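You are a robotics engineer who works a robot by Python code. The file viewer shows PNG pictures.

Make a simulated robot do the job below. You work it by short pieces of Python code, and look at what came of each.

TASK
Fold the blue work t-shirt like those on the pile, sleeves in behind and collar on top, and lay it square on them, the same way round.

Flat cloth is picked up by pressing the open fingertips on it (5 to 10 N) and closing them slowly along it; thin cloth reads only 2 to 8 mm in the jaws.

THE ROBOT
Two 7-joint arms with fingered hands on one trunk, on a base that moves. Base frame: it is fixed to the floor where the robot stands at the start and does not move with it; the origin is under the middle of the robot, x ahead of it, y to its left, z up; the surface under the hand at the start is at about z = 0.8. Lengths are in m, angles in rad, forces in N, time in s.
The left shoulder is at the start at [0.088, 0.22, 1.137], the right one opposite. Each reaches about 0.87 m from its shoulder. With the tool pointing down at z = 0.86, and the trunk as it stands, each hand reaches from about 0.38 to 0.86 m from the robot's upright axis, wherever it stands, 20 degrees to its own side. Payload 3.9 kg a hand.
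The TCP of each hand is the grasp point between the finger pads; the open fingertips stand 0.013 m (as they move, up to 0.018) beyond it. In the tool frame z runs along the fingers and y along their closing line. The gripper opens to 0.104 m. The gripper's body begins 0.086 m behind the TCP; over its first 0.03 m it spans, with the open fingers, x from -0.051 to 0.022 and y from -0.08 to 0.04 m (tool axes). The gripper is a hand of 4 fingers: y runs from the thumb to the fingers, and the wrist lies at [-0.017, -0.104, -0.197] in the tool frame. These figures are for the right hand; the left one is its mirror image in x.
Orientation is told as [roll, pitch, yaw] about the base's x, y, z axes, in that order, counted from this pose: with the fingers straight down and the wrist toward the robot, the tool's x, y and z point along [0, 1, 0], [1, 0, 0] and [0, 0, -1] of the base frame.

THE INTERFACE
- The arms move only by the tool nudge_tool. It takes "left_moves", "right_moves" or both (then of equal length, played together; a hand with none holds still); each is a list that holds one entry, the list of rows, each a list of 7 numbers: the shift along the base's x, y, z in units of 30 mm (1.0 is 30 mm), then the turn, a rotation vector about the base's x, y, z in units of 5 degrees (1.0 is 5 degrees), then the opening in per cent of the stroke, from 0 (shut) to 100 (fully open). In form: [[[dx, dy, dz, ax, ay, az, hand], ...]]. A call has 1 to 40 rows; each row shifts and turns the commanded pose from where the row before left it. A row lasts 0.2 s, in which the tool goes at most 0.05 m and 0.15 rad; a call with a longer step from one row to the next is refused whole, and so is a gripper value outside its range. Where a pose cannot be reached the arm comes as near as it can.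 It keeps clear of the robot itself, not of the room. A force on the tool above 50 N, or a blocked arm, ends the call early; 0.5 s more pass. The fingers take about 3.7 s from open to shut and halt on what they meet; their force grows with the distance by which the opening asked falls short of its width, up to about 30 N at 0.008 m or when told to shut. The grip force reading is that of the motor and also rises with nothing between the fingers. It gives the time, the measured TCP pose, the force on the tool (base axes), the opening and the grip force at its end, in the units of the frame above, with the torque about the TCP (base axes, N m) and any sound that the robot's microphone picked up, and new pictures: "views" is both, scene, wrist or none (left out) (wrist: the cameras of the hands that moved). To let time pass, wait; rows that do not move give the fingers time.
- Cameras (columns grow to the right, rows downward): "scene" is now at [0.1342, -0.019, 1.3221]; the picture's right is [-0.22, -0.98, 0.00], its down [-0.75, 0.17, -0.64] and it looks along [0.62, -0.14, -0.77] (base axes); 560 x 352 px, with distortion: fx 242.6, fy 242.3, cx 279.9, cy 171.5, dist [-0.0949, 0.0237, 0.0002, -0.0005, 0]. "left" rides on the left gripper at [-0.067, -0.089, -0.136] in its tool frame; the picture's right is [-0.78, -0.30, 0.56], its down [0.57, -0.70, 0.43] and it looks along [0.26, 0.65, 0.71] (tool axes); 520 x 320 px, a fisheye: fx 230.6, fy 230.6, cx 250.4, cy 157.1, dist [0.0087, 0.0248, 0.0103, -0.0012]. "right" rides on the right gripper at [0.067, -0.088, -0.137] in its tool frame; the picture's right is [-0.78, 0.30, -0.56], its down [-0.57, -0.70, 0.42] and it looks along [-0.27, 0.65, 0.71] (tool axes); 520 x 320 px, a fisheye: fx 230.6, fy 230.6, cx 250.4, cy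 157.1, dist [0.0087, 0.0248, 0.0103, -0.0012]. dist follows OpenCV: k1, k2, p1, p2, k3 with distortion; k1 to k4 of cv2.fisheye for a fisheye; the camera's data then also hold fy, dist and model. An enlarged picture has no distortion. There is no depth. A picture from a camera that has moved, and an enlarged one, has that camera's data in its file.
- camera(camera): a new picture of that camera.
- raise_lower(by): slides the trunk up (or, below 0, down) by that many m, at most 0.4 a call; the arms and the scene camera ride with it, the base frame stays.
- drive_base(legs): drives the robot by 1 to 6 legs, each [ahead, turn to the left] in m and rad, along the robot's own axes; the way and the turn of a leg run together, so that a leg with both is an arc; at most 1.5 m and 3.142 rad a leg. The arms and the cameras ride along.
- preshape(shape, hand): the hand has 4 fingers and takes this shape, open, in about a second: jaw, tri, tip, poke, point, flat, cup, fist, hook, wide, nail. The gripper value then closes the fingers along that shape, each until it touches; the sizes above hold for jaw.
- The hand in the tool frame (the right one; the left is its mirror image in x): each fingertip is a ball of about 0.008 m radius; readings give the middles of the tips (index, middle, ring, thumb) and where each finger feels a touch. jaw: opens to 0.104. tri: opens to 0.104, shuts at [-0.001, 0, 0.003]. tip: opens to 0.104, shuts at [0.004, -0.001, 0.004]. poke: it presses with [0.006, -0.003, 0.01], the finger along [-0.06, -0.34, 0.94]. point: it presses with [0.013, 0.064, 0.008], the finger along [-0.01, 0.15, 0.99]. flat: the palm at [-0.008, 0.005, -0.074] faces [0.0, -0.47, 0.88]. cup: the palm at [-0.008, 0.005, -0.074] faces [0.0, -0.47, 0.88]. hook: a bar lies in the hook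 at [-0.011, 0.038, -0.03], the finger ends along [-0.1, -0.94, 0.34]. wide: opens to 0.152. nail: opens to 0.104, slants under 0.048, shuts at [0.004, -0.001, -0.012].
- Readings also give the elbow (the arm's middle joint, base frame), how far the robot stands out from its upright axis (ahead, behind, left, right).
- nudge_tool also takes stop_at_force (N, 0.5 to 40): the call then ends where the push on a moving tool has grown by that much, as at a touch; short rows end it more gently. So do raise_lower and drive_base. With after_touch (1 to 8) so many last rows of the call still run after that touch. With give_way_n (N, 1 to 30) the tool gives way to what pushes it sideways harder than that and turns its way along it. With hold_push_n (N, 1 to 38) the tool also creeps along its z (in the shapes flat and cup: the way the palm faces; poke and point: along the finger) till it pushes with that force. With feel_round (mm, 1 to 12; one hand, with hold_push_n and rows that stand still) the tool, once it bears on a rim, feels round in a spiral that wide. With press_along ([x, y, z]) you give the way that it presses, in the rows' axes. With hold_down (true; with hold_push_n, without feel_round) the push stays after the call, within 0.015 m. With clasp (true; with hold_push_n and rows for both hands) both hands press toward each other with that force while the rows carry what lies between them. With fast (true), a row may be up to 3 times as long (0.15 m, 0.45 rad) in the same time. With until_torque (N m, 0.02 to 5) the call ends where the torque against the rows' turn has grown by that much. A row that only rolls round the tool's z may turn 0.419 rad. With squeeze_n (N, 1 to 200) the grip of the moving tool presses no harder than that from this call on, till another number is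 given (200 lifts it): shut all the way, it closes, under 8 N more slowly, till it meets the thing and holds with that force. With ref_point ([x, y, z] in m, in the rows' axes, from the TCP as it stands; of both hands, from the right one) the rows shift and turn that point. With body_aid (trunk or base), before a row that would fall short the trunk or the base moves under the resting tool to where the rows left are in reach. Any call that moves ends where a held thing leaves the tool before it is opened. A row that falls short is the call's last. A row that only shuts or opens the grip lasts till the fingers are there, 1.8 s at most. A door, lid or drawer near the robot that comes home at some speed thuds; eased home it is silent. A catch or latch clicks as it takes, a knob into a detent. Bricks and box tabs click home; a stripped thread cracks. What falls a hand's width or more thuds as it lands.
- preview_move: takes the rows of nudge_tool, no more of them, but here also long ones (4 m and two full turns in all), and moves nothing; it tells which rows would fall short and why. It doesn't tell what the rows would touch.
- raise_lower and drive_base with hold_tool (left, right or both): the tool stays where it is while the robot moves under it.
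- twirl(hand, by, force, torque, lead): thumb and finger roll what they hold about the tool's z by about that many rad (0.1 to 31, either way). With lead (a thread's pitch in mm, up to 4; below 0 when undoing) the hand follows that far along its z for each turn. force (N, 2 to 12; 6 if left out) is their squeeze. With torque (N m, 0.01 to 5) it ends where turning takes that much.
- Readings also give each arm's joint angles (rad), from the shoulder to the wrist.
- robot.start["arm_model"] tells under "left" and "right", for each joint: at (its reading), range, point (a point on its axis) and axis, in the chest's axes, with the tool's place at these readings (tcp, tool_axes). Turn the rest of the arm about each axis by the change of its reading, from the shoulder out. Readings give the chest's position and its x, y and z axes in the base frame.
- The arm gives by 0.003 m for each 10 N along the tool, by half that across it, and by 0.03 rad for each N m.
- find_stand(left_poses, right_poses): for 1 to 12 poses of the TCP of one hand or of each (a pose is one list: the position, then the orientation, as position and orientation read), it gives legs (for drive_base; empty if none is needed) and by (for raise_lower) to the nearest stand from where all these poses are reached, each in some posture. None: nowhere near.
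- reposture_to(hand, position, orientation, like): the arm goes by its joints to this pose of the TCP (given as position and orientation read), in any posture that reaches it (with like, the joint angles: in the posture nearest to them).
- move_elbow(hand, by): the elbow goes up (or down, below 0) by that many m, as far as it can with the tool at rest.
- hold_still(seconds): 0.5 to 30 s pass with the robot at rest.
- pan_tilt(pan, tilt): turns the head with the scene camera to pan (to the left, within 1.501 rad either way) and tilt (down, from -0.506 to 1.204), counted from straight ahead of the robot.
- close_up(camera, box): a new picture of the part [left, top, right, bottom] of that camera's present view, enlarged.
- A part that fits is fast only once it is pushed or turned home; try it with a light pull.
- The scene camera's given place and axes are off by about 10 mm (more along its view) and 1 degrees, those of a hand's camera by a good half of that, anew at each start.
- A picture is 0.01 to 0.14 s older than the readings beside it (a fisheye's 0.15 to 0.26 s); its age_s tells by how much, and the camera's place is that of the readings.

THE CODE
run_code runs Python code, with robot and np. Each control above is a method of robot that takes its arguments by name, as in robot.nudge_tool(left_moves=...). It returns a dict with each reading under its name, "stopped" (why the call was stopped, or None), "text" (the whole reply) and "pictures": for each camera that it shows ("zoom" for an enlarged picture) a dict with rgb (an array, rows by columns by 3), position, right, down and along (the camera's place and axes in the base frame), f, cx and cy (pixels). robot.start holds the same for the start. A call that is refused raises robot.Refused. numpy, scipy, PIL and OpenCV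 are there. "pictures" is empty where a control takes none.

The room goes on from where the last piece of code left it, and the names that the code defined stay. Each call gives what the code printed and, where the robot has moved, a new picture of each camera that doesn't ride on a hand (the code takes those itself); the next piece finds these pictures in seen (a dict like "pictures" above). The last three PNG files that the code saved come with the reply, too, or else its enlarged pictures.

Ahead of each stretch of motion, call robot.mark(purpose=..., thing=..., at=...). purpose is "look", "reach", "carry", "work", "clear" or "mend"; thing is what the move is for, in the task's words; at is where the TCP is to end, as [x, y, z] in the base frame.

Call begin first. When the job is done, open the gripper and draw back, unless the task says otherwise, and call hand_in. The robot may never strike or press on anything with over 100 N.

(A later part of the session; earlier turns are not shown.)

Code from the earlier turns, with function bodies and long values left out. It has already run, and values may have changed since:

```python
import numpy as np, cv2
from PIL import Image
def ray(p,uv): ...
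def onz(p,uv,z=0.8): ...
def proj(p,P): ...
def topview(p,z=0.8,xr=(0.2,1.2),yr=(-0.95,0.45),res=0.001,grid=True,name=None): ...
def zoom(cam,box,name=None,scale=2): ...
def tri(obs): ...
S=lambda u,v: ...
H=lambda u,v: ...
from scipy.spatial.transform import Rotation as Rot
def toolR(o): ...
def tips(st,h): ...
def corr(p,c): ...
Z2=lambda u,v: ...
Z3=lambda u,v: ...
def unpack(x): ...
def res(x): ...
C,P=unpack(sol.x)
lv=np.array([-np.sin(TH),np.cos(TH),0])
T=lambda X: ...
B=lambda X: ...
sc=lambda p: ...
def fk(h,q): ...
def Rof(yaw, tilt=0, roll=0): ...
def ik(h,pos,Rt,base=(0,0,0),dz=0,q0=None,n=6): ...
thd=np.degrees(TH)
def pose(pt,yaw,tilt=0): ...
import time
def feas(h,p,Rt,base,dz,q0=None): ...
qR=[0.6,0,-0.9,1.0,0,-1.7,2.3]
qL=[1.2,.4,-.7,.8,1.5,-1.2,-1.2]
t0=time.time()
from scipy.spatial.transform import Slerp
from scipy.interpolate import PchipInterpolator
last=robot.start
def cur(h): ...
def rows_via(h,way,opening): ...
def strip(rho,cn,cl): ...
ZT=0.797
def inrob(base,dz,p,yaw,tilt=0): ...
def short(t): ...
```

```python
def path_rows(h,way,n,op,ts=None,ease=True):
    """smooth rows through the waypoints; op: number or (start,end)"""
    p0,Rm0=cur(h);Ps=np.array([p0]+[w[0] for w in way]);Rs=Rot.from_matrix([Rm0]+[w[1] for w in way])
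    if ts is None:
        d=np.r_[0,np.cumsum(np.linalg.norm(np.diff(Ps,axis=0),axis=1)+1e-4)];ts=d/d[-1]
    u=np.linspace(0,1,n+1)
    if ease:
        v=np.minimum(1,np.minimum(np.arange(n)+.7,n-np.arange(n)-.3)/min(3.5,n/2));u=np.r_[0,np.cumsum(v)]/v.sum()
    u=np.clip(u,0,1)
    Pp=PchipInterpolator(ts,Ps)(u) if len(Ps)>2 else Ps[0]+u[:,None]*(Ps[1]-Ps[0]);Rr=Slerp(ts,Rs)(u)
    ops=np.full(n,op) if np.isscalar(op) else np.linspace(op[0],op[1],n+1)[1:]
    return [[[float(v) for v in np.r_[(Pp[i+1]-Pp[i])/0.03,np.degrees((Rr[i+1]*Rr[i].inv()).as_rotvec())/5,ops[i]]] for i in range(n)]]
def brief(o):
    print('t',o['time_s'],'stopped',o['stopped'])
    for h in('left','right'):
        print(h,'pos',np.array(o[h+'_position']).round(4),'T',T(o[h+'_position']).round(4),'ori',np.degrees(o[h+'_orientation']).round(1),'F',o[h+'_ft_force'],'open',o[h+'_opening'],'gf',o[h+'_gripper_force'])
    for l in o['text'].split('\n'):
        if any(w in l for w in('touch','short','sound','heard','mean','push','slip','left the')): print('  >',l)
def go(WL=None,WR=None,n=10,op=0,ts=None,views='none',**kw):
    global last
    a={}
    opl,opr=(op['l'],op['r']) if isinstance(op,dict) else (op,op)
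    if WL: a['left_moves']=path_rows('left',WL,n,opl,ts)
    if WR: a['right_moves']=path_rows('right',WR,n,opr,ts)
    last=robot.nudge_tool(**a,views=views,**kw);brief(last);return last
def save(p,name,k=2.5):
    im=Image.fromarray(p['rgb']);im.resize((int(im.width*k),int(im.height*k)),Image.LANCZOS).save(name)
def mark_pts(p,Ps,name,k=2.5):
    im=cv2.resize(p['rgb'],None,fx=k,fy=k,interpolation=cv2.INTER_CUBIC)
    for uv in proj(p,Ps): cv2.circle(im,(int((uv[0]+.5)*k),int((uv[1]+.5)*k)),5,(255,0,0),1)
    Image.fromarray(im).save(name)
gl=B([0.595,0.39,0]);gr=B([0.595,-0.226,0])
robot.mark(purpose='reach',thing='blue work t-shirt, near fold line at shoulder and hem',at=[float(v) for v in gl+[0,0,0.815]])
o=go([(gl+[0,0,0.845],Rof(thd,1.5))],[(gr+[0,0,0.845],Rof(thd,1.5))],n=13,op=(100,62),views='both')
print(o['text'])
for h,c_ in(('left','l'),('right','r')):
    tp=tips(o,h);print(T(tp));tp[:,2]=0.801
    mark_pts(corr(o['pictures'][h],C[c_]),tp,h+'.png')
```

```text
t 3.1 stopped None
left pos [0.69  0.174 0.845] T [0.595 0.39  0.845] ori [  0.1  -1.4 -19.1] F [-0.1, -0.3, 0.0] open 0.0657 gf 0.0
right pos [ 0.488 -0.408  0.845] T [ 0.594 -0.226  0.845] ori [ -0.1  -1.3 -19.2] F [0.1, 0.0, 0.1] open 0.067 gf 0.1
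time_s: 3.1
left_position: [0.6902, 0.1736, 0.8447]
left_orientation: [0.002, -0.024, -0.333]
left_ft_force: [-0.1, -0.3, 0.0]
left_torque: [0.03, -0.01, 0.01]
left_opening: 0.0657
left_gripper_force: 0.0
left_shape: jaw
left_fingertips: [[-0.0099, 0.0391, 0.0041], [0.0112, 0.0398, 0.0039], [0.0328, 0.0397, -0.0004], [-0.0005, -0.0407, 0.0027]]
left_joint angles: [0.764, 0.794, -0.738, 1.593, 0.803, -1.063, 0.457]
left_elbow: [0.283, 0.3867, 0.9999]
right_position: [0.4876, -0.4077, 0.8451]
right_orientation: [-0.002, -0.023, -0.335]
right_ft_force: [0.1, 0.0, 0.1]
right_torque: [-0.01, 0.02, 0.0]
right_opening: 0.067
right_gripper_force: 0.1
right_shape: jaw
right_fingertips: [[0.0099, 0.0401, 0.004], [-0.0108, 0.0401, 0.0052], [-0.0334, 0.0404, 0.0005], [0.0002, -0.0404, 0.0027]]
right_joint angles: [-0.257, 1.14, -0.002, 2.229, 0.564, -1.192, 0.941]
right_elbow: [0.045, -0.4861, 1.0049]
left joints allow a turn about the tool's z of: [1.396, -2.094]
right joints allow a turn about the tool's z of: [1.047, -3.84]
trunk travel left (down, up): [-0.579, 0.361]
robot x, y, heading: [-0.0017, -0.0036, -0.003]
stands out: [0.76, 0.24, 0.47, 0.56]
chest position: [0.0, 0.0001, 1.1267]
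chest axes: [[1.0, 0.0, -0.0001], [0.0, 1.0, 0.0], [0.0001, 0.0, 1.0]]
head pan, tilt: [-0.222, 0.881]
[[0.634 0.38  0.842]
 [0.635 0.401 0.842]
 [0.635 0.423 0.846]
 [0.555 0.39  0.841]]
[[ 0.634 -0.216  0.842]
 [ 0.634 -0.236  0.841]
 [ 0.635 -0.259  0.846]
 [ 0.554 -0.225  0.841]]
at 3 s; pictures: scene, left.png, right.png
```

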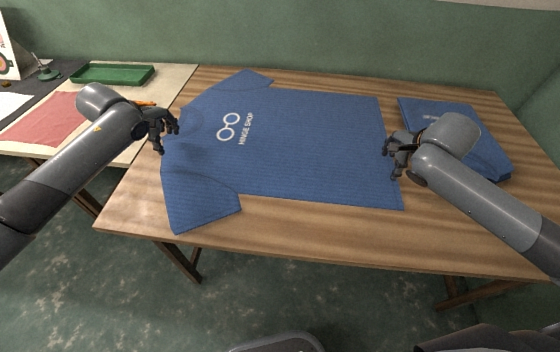

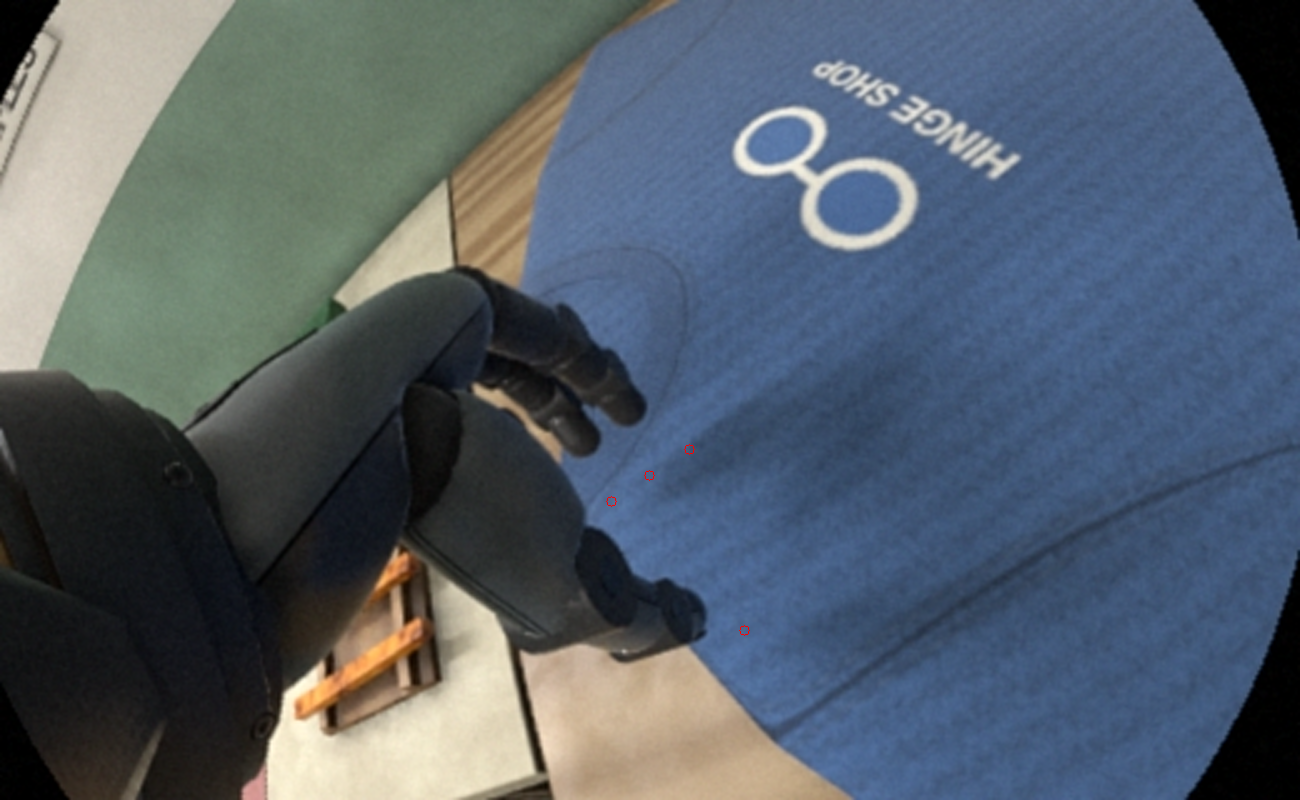

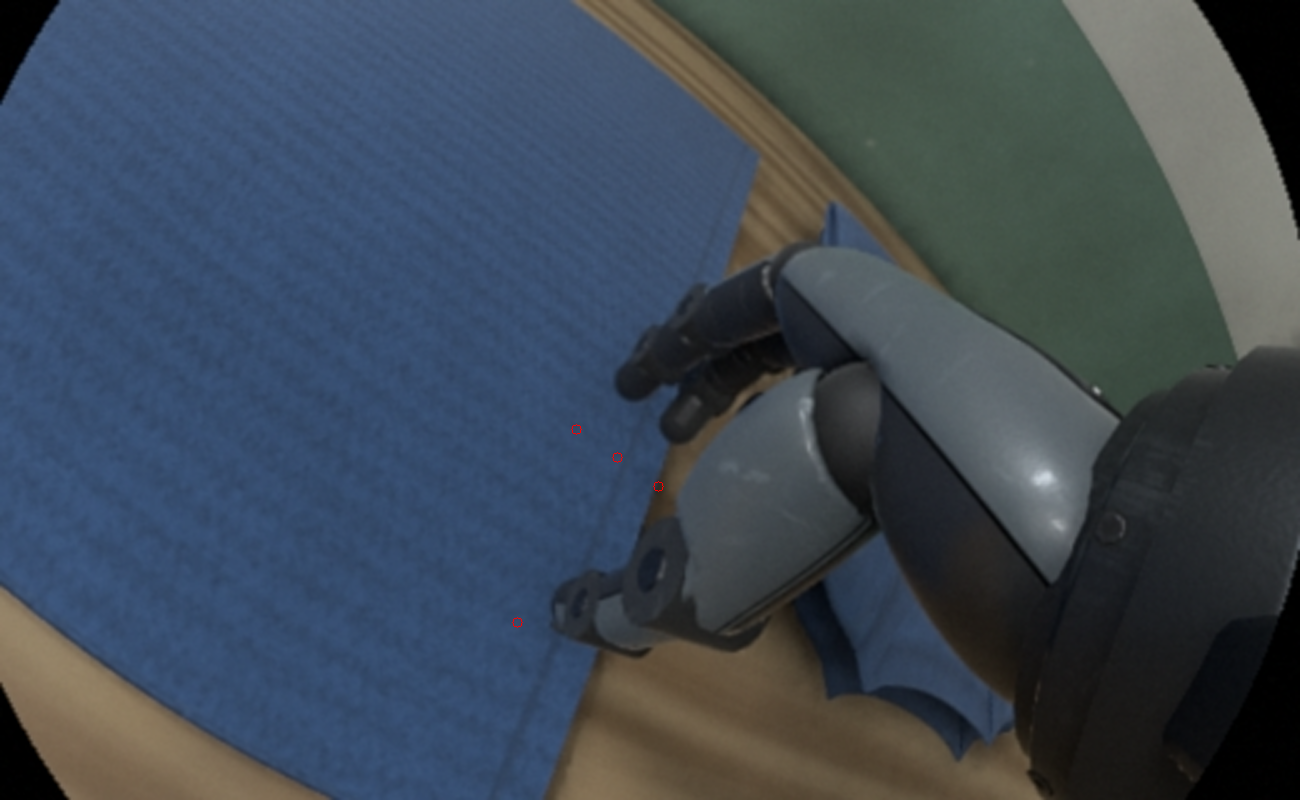

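```python
Lp=corr(o['pictures']['left'],C['l']);Rp=corr(o['pictures']['right'],C['r'])
print('rings',T(onz(Lp,[H(859,203),H(780,141),H(777,738)],0.801)))
print('hem',T(onz(Rp,[H(759,156),H(548,795),H(0,583),H(330,798)],0.801)))
L1,R1=o['pictures']['left'],o['pictures']['right']
o=go([(gl+[0,0,0.818],Rof(thd,1.5))],[(gr+[0,0,0.818],Rof(thd,1.5))],n=4,op=62,stop_at_force=4)
still=lambda n,op:[[[0,0,0,0,0,0,op]]*n]
last=o=robot.nudge_tool(left_moves=still(4,62),right_moves=still(4,62),hold_push_n=7,views='none');print(o['text'])
```

```text
rings [[0.691 0.253 0.801]
 [0.769 0.253 0.801]
 [0.515 0.394 0.801]]
hem [[ 0.981 -0.257  0.801]
 [ 0.504 -0.259  0.801]
 [ 0.478 -0.087  0.801]
 [ 0.477 -0.195  0.801]]
t 4.8 stopped None
left pos [0.69  0.173 0.818] T [0.595 0.39  0.818] ori [ -0.4  -1.5 -19.1] F [-0.3, -0.1, 0.0] open 0.0657 gf 0.1
right pos [ 0.489 -0.408  0.818] T [ 0.596 -0.226  0.818] ori [  0.   -1.7 -19.1] F [-0.1, 0.1, 1.9] open 0.0653 gf 7.8
time_s: 6.0
left_position: [0.6898, 0.1735, 0.8114]
left_orientation: [-0.005, -0.025, -0.333]
left_ft_force: [0.4, -0.3, 5.4]
left_mean force: [0.04, -0.09, 2.36]
left_torque: [0.08, 0.2, 0.01]
left_opening: 0.0657
left_gripper_force: 0.1
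left_shape: jaw
left_fingertips: [[-0.0101, 0.041, 0.0034], [0.0112, 0.0398, 0.0039], [0.0328, 0.0397, -0.0004], [-0.0002, -0.0409, 0.0032]]
left_joint angles: [0.733, 0.761, -0.761, 1.541, 0.773, -0.998, 0.447]
left_elbow: [0.2791, 0.3811, 0.9872]
right_position: [0.4884, -0.4081, 0.8178]
right_orientation: [0.0, -0.028, -0.333]
right_ft_force: [0.1, 0.4, 7.2]
right_mean force: [-0.06, 0.28, 5.61]
right_torque: [0.1, 0.26, 0.0]
right_opening: 0.0485
right_gripper_force: 0.7
right_shape: jaw
right_fingertips: [[0.0092, 0.0311, 0.0043], [-0.011, 0.0312, 0.0043], [-0.0319, 0.0256, -0.0003], [0.0001, -0.0336, 0.0032]]
right_joint angles: [-0.257, 1.115, -0.068, 2.183, 0.496, -1.131, 0.955]
right_elbow: [0.0429, -0.4821, 0.9968]
left joints allow a turn about the tool's z of: [1.222, -2.094]
right joints allow a turn about the tool's z of: [1.92, -3.84]
trunk travel left (down, up): [-0.579, 0.361]
robot x, y, heading: [-0.0017, -0.0036, -0.003]
stands out: [0.76, 0.24, 0.46, 0.56]
chest position: [-0.0011, 0.0006, 1.1264]
chest axes: [[1.0, 0.0001, 0.0012], [-0.0001, 1.0, -0.0004], [-0.0012, 0.0004, 1.0]]
head pan, tilt: [-0.222, 0.881]
at 6 s; pictures: scene
```

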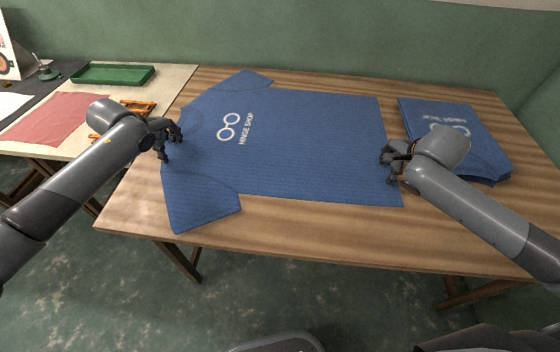

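```python
def wz(h,name,box=None,k=2):
    box=box or ([190,130,340,280] if h=='left' else [180,130,330,280])
    return zoom(h,box,name,k)
wz('left','left.png');wz('right','right.png');zoom('scene',[340,120,440,215],'a.png',2)
```

```text
at 6 s; pictures: left.png, right.png, a.png
```

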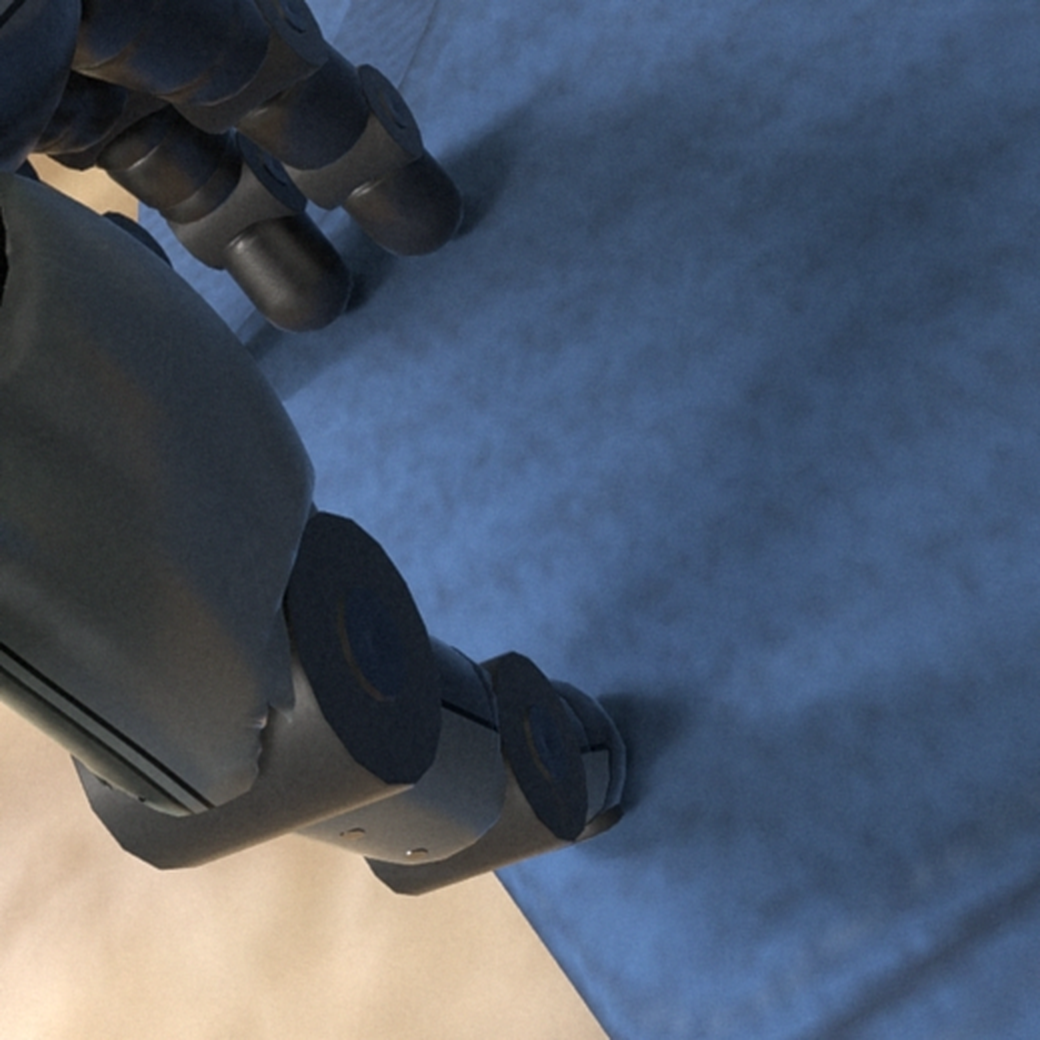

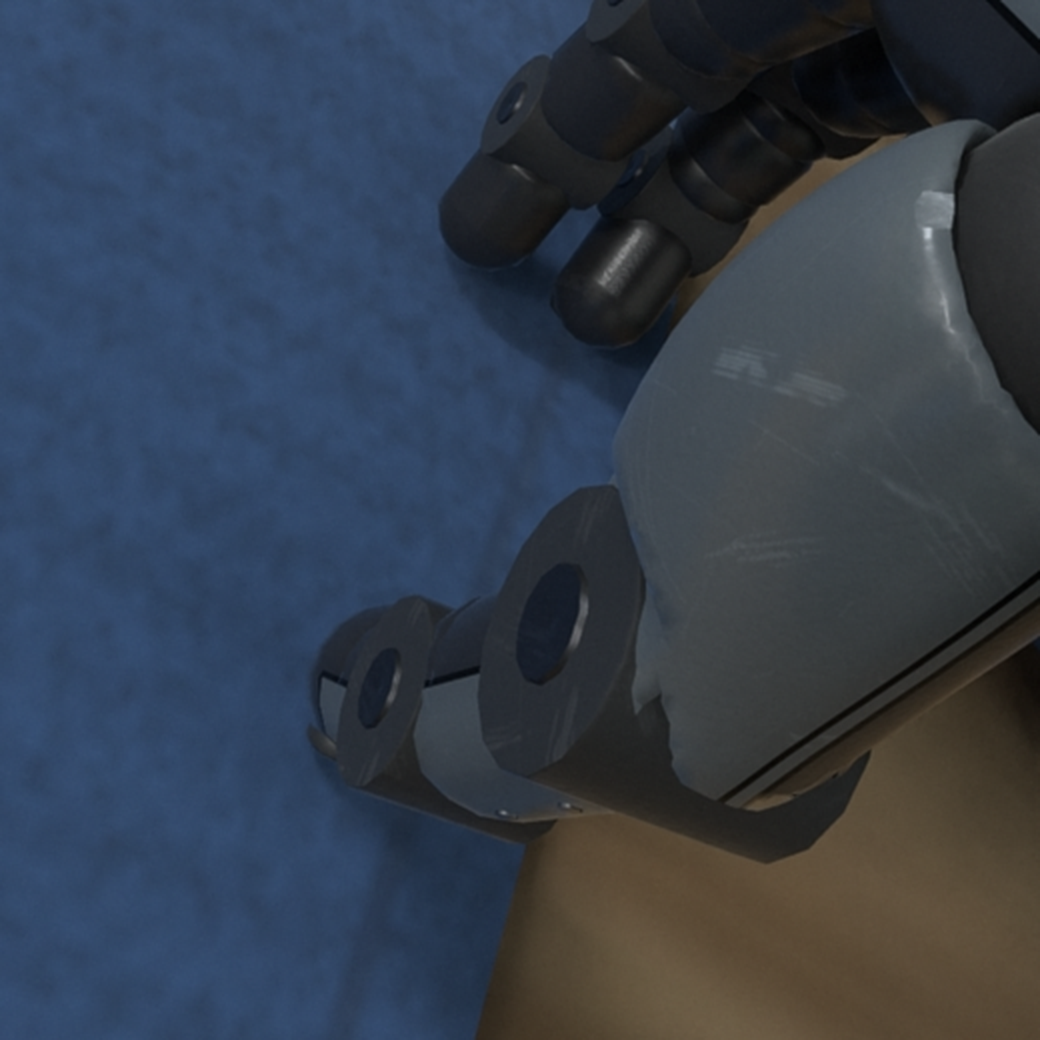

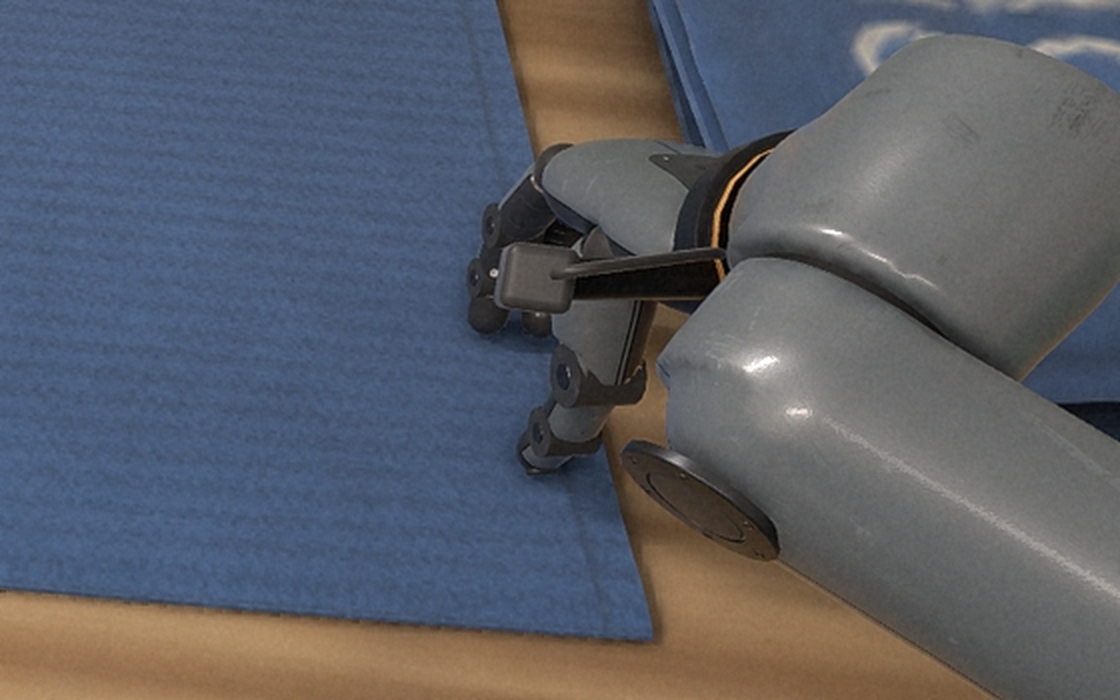

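```python
robot.mark(purpose='work',thing='blue work t-shirt: pinch the near fold line',at=[float(v) for v in gl+[0,0,0.811]])
rl=[[[0,0,0,0,0,0,float(v)] for v in np.r_[np.linspace(58,0,12),0,0]]]
rr=[[[0,0,0,0,0,0,float(v)] for v in np.r_[np.linspace(45,0,12),0,0]]]
last=o=robot.nudge_tool(left_moves=rl,right_moves=rr,hold_push_n=7,views='none');print(o['text'])
wz('left','left.png');wz('right','right.png');zoom('scene',[130,60,430,245],'a.png',3)
```

```text
time_s: 12.9
left_position: [0.6909, 0.1722, 0.8094]
left_orientation: [-0.005, -0.044, -0.333]
left_ft_force: [1.2, -1.0, 7.7]
left_mean force: [0.75, -0.44, 6.33]
left_torque: [-0.14, -0.14, -0.04]
left_opening: 0.0106
left_gripper_force: 29.9
left_shape: jaw
left_fingertips: [[-0.0078, 0.0147, 0.0028], [0.0113, 0.0135, 0.002], [0.0299, 0.0107, -0.0001], [-0.001, -0.0024, -0.0011]]
left_joint angles: [0.719, 0.759, -0.759, 1.545, 0.756, -0.976, 0.45]
left_elbow: [0.2771, 0.382, 0.985]
right_position: [0.4897, -0.4085, 0.8159]
right_orientation: [0.0, -0.042, -0.333]
right_ft_force: [1.8, -0.2, 7.4]
right_mean force: [0.92, -0.11, 6.69]
right_torque: [-0.03, -0.07, -0.01]
right_opening: 0.0079
right_gripper_force: 29.9
right_shape: jaw
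right_fingertips: [[0.008, 0.0122, 0.0032], [-0.0106, 0.0104, 0.0032], [-0.0297, 0.0066, -0.0001], [-0.0001, -0.0033, -0.0001]]
right_joint angles: [-0.26, 1.108, -0.075, 2.18, 0.473, -1.119, 0.958]
right_elbow: [0.042, -0.481, 0.9949]
left joints allow a turn about the tool's z of: [1.222, -2.094]
right joints allow a turn about the tool's z of: [1.92, -3.84]
trunk travel left (down, up): [-0.579, 0.361]
robot x, y, heading: [-0.0017, -0.0036, -0.003]
stands out: [0.75, 0.24, 0.46, 0.56]
chest position: [-0.0013, 0.0002, 1.1263]
chest axes: [[1.0, 0.0, 0.0014], [0.0, 1.0, -0.0001], [-0.0014, 0.0001, 1.0]]
head pan, tilt: [-0.222, 0.881]
at 14 s; pictures: scene, left.png, right.png, a.png
```

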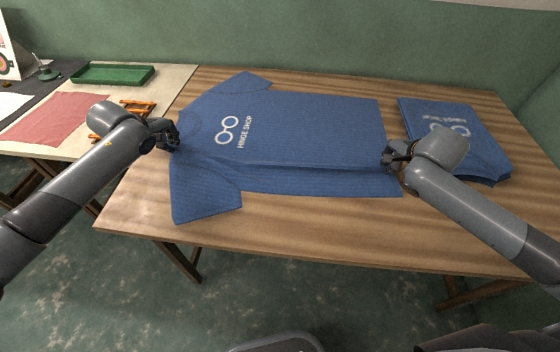

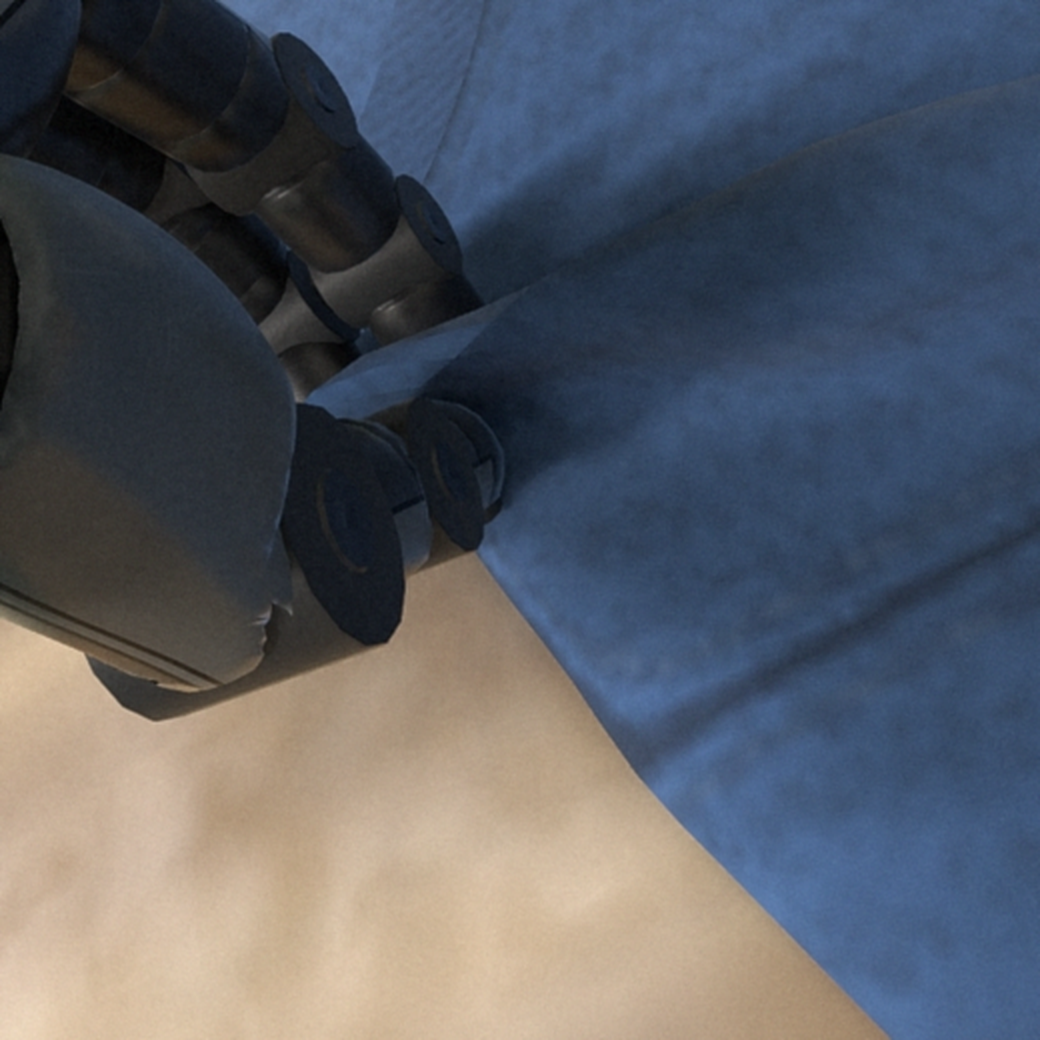

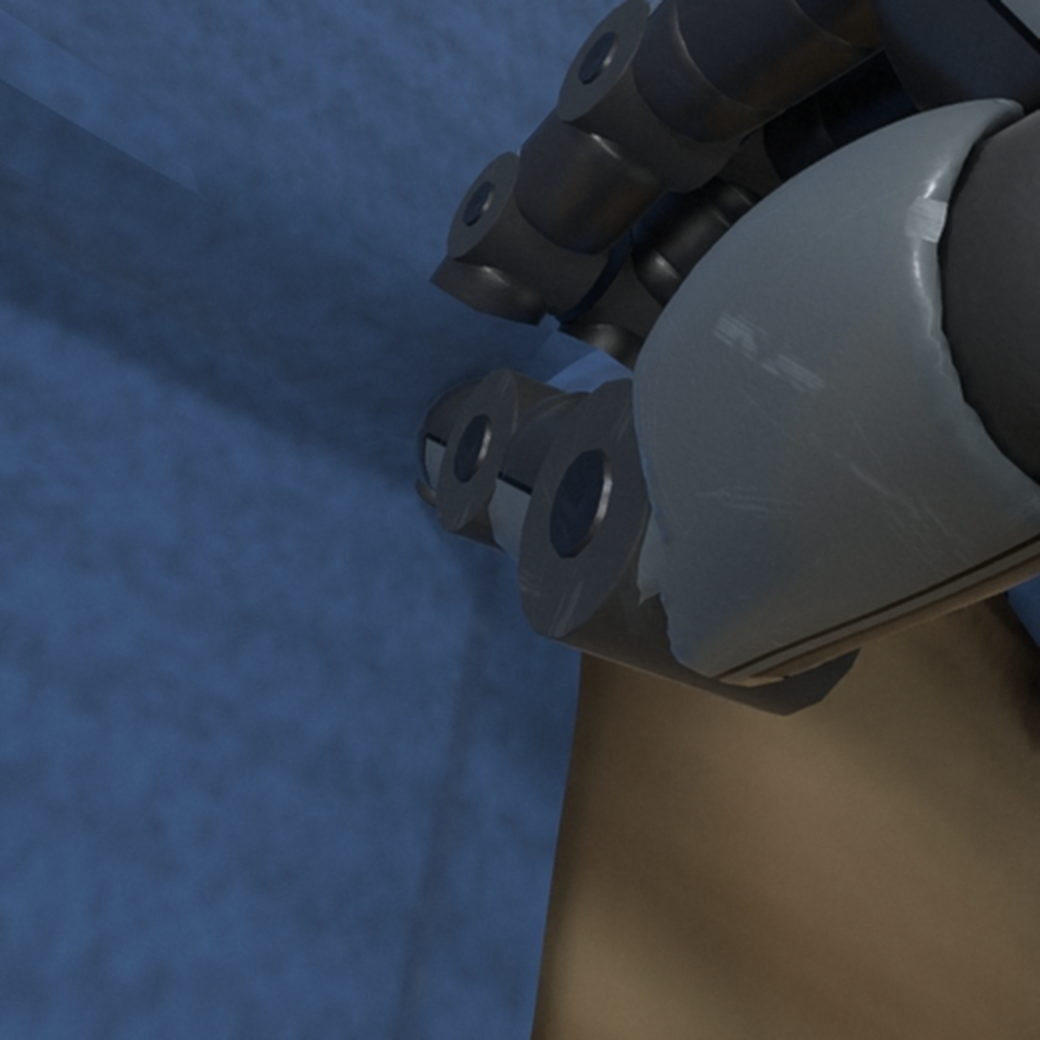

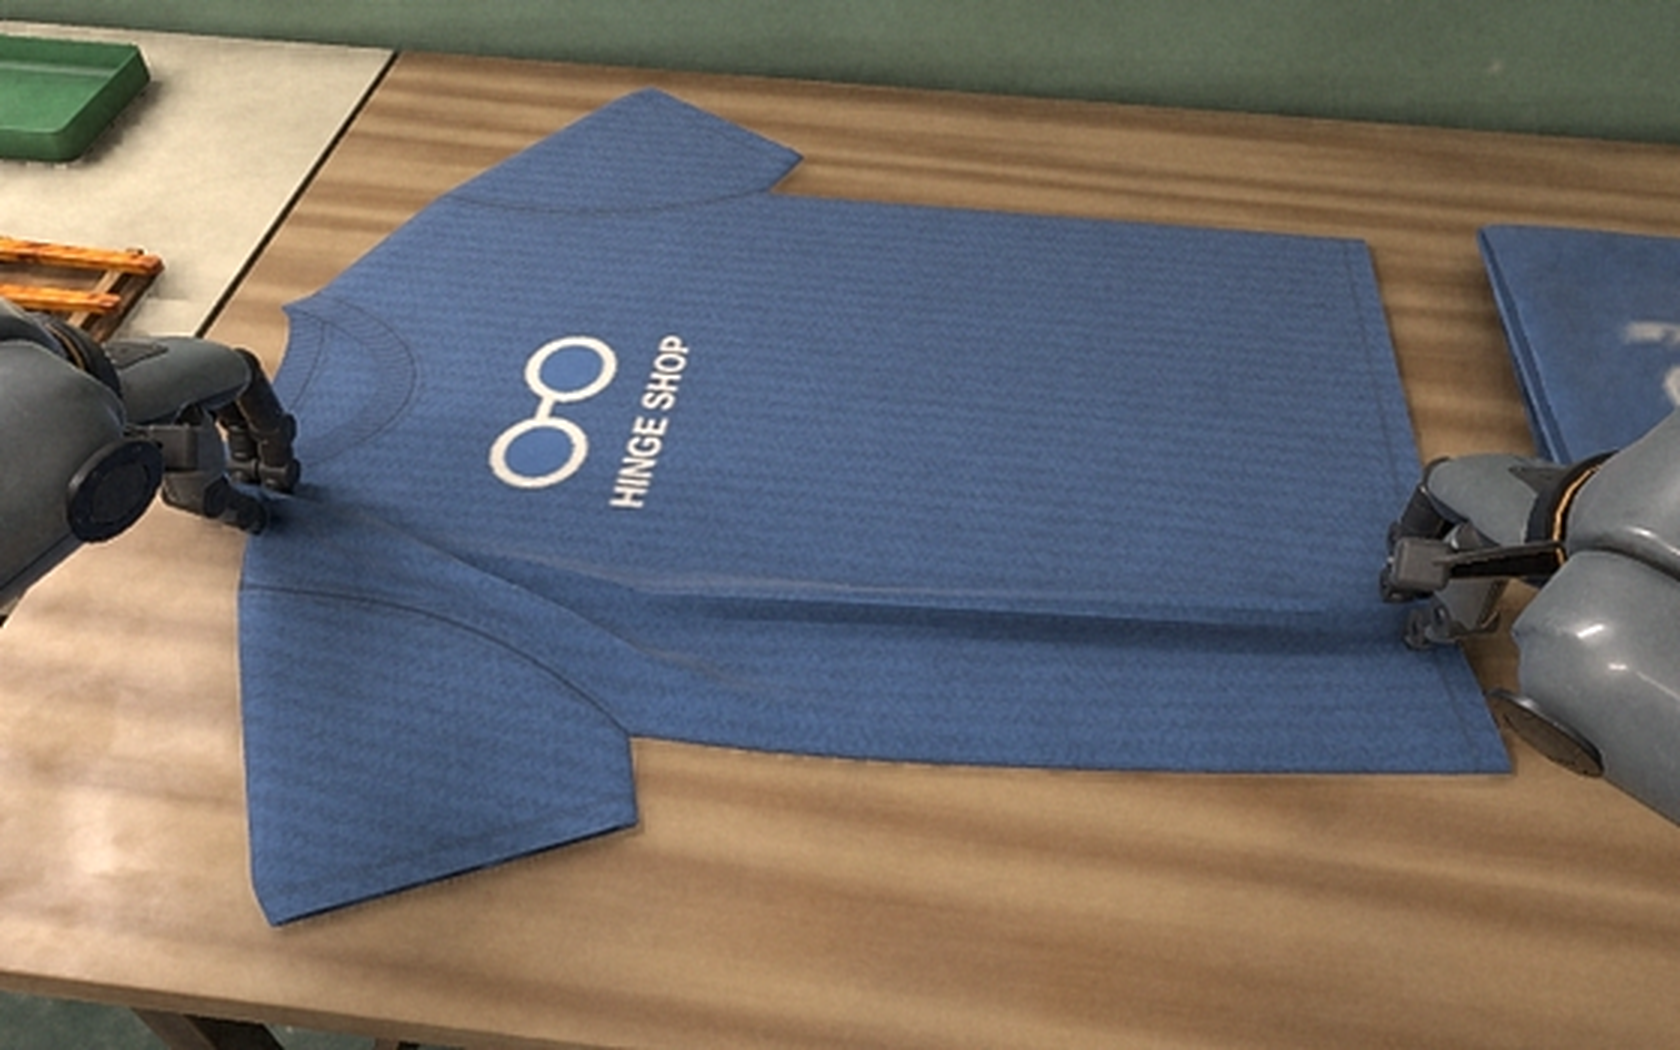

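```python
c,e1,e2,yw=strip(23,0.635,0.115);print(c,e1,e2,yw)
SL,SR=0.292,-0.324
robot.mark(purpose='work',thing='blue work t-shirt: lift by the fold line to fold both sides behind',at=[float(v) for v in c-0.12*e1+SL*e2+[0,0,1.33]])
o=go([(gl+[0,0,0.85],Rof(thd,3)),(gl+[0,0,0.99]+0.002*lv,Rof(thd,8))],[(gr+[0,0,0.855],Rof(thd,3)),(gr+[0,0,0.995]-0.002*lv,Rof(thd,8))],n=11,op=0,views='both')
save(o['pictures']['left'],'left.png');save(o['pictures']['right'],'right.png');save(o['pictures']['scene'],'a.png',3)
```

```text
[ 0.638 -0.099  0.   ] [0.998 0.068 0.   ] [-0.068  0.998  0.   ] 3.885532716015831
t 16.7 stopped None
left pos [0.69  0.177 0.984] T [0.594 0.393 0.984] ori [  0.3  -6.9 -19. ] F [-0.2, -0.9, -0.8] open 0.0066 gf 29.5
right pos [ 0.487 -0.41   0.991] T [ 0.595 -0.228  0.991] ori [  0.1  -6.9 -19.1] F [0.4, 0.8, -0.7] open 0.003 gf 30.3
at 17 s; pictures: scene, left.png, right.png, a.png
```

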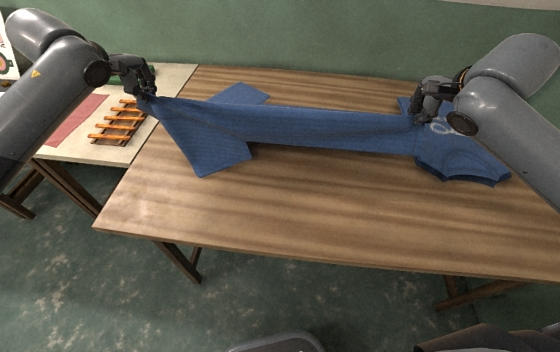

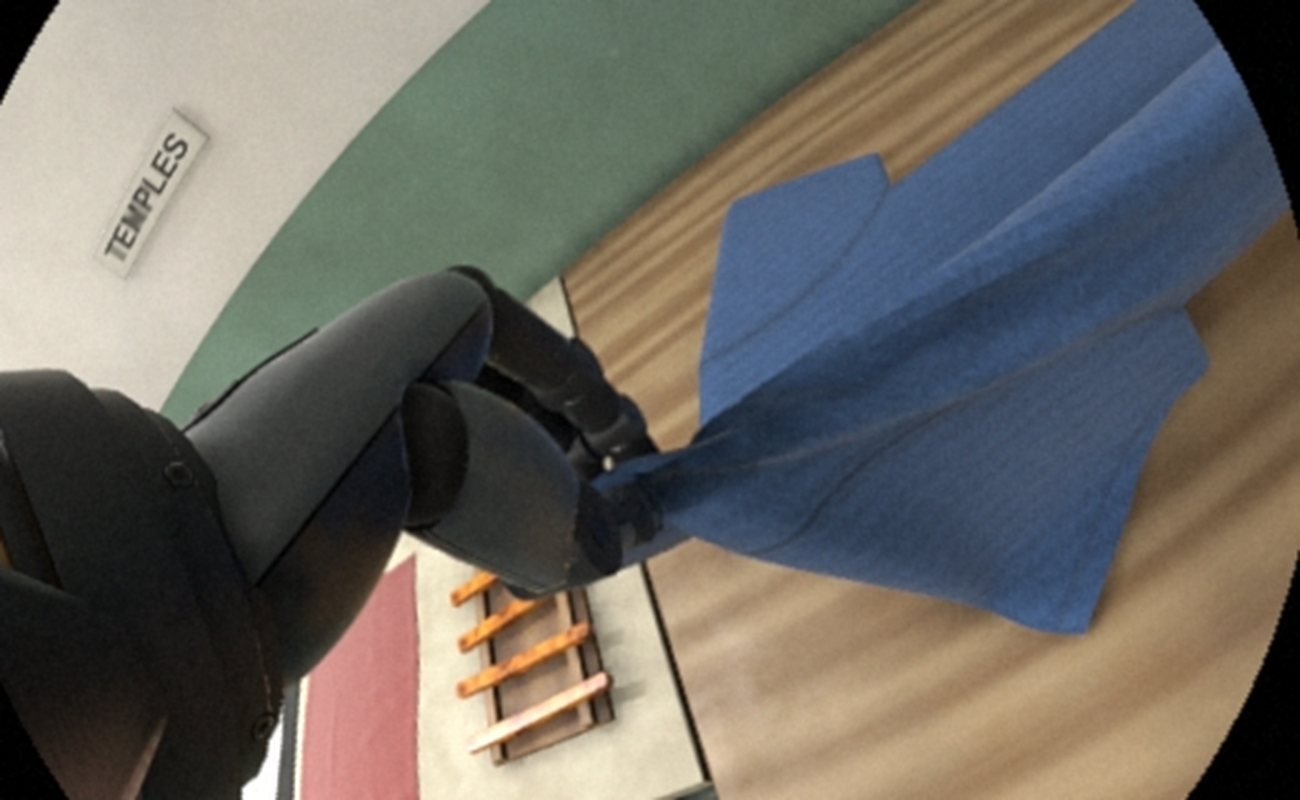

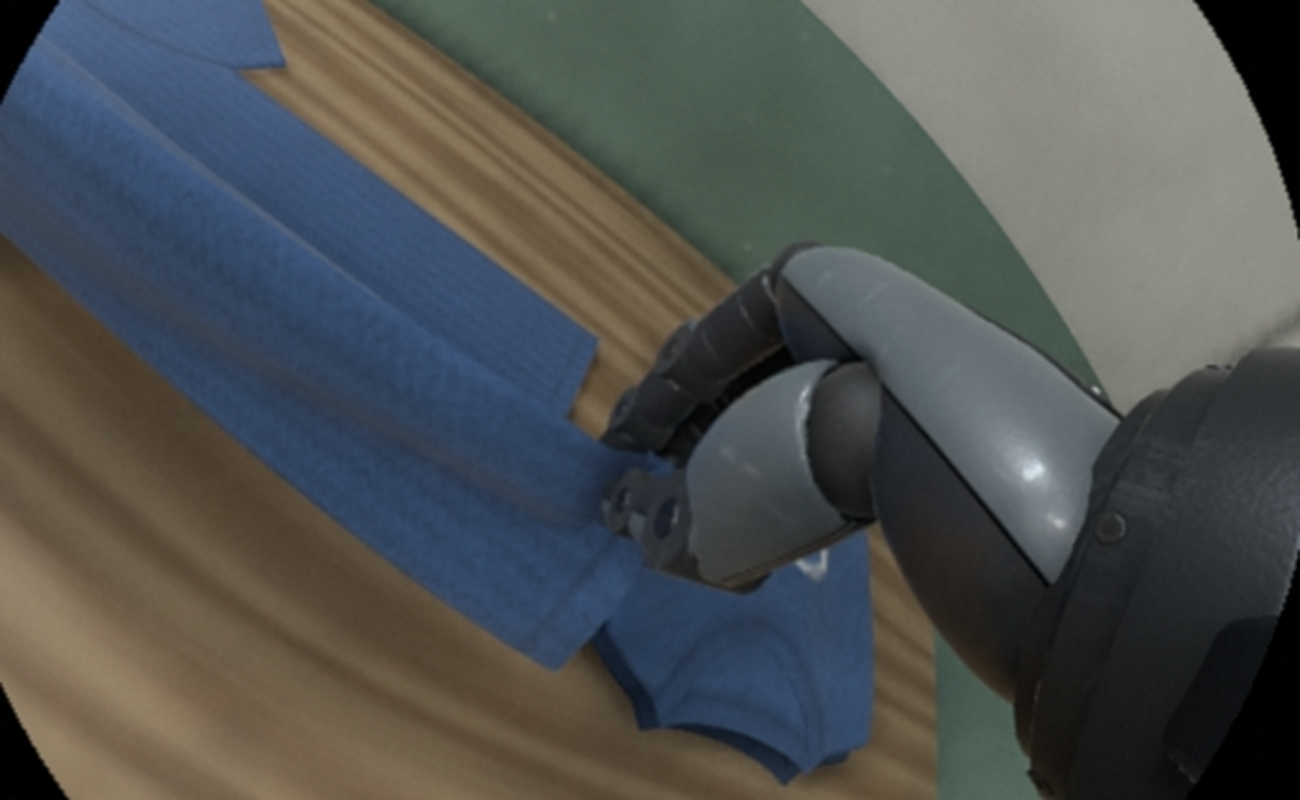

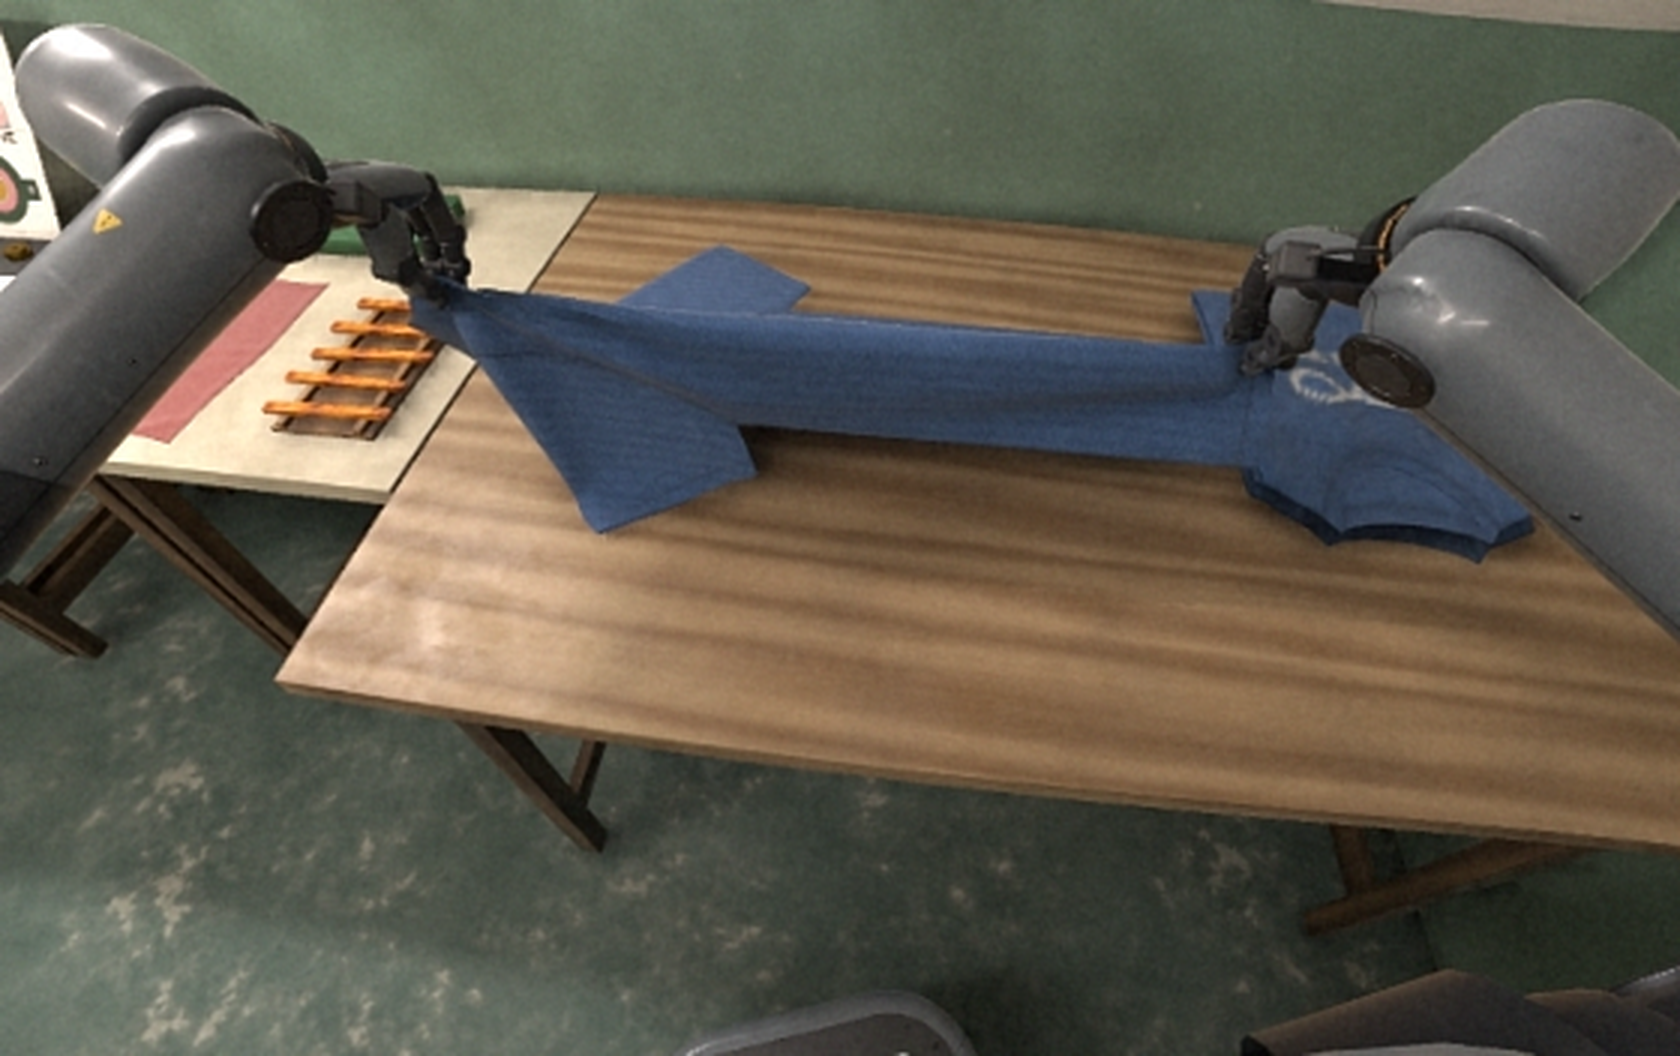

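```python
last=robot.raise_lower(by=0.24);brief(last)
SL,SR=0.294,-0.327
def sp(a,hh,tilt):  # hh: fingertip bottoms over the table
    return (c+a*e1+SL*e2+[0,0,0.810+hh],Rof(yw,tilt)),(c+a*e1+SR*e2+[0,0,0.815+hh],Rof(yw,tilt))
def gos(way,n,op=0,**kw):
    W=[sp(*w) for w in way];return go([w[0] for w in W],[w[1] for w in W],n=n,op=op,**kw)
# turn about the middle so that the hands keep their distance
pl,pr=cur('left')[0],cur('right')[0];m0=(pl+pr)/2;(pl1,Rl1),(pr1,_)=sp(-0.125,0.525,20);m1=(pl1+pr1)/2
WL=[];WR=[]
for u in(0.25,0.5,0.75,1):
    a=np.radians(thd+(yw-thd)*u);d_=np.array([-np.sin(a),np.cos(a),0])*0.3105+[0,0,-0.0025];m=m0+(m1-m0)*u
    Rm=Rof(np.degrees(a),7+13*u);WL.append((m+d_,Rm));WR.append((m-d_,Rm))
print(short(robot.preview_move(left_moves=rows_via('left',WL,0),right_moves=rows_via('right',WR,0))['text']))
o=go(WL,WR,n=14,op=0,ts=np.linspace(0,1,5),views='both')
save(o['pictures']['left'],'left.png');save(o['pictures']['right'],'right.png');save(o['pictures']['scene'],'a.png',3)
```

```text
t 20.7 stopped None
left pos [0.69  0.176 1.223] T [0.594 0.392 1.223] ori [  0.2  -6.9 -19. ] F [-0.3, -1.1, -1.0] open 0.005 gf 30.2
right pos [ 0.488 -0.41   1.229] T [ 0.595 -0.228  1.229] ori [  0.1  -6.9 -19.1] F [0.5, 0.8, -1.1] open 0.003 gf 30.0
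every row is in reach
t 25.9 stopped None
left pos [0.493 0.186 1.336] T [0.405 0.337 1.336] ori [  0.1 -20.    3.6] F [0.0, -0.9, -0.7] open 0.005 gf 29.9
right pos [ 0.534 -0.433  1.341] T [ 0.646 -0.234  1.341] ori [ -0.1 -20.5   3.8] F [0.1, 0.8, -0.9] open 0.003 gf 29.9
at 26 s; pictures: scene, left.png, right.png, a.png
```

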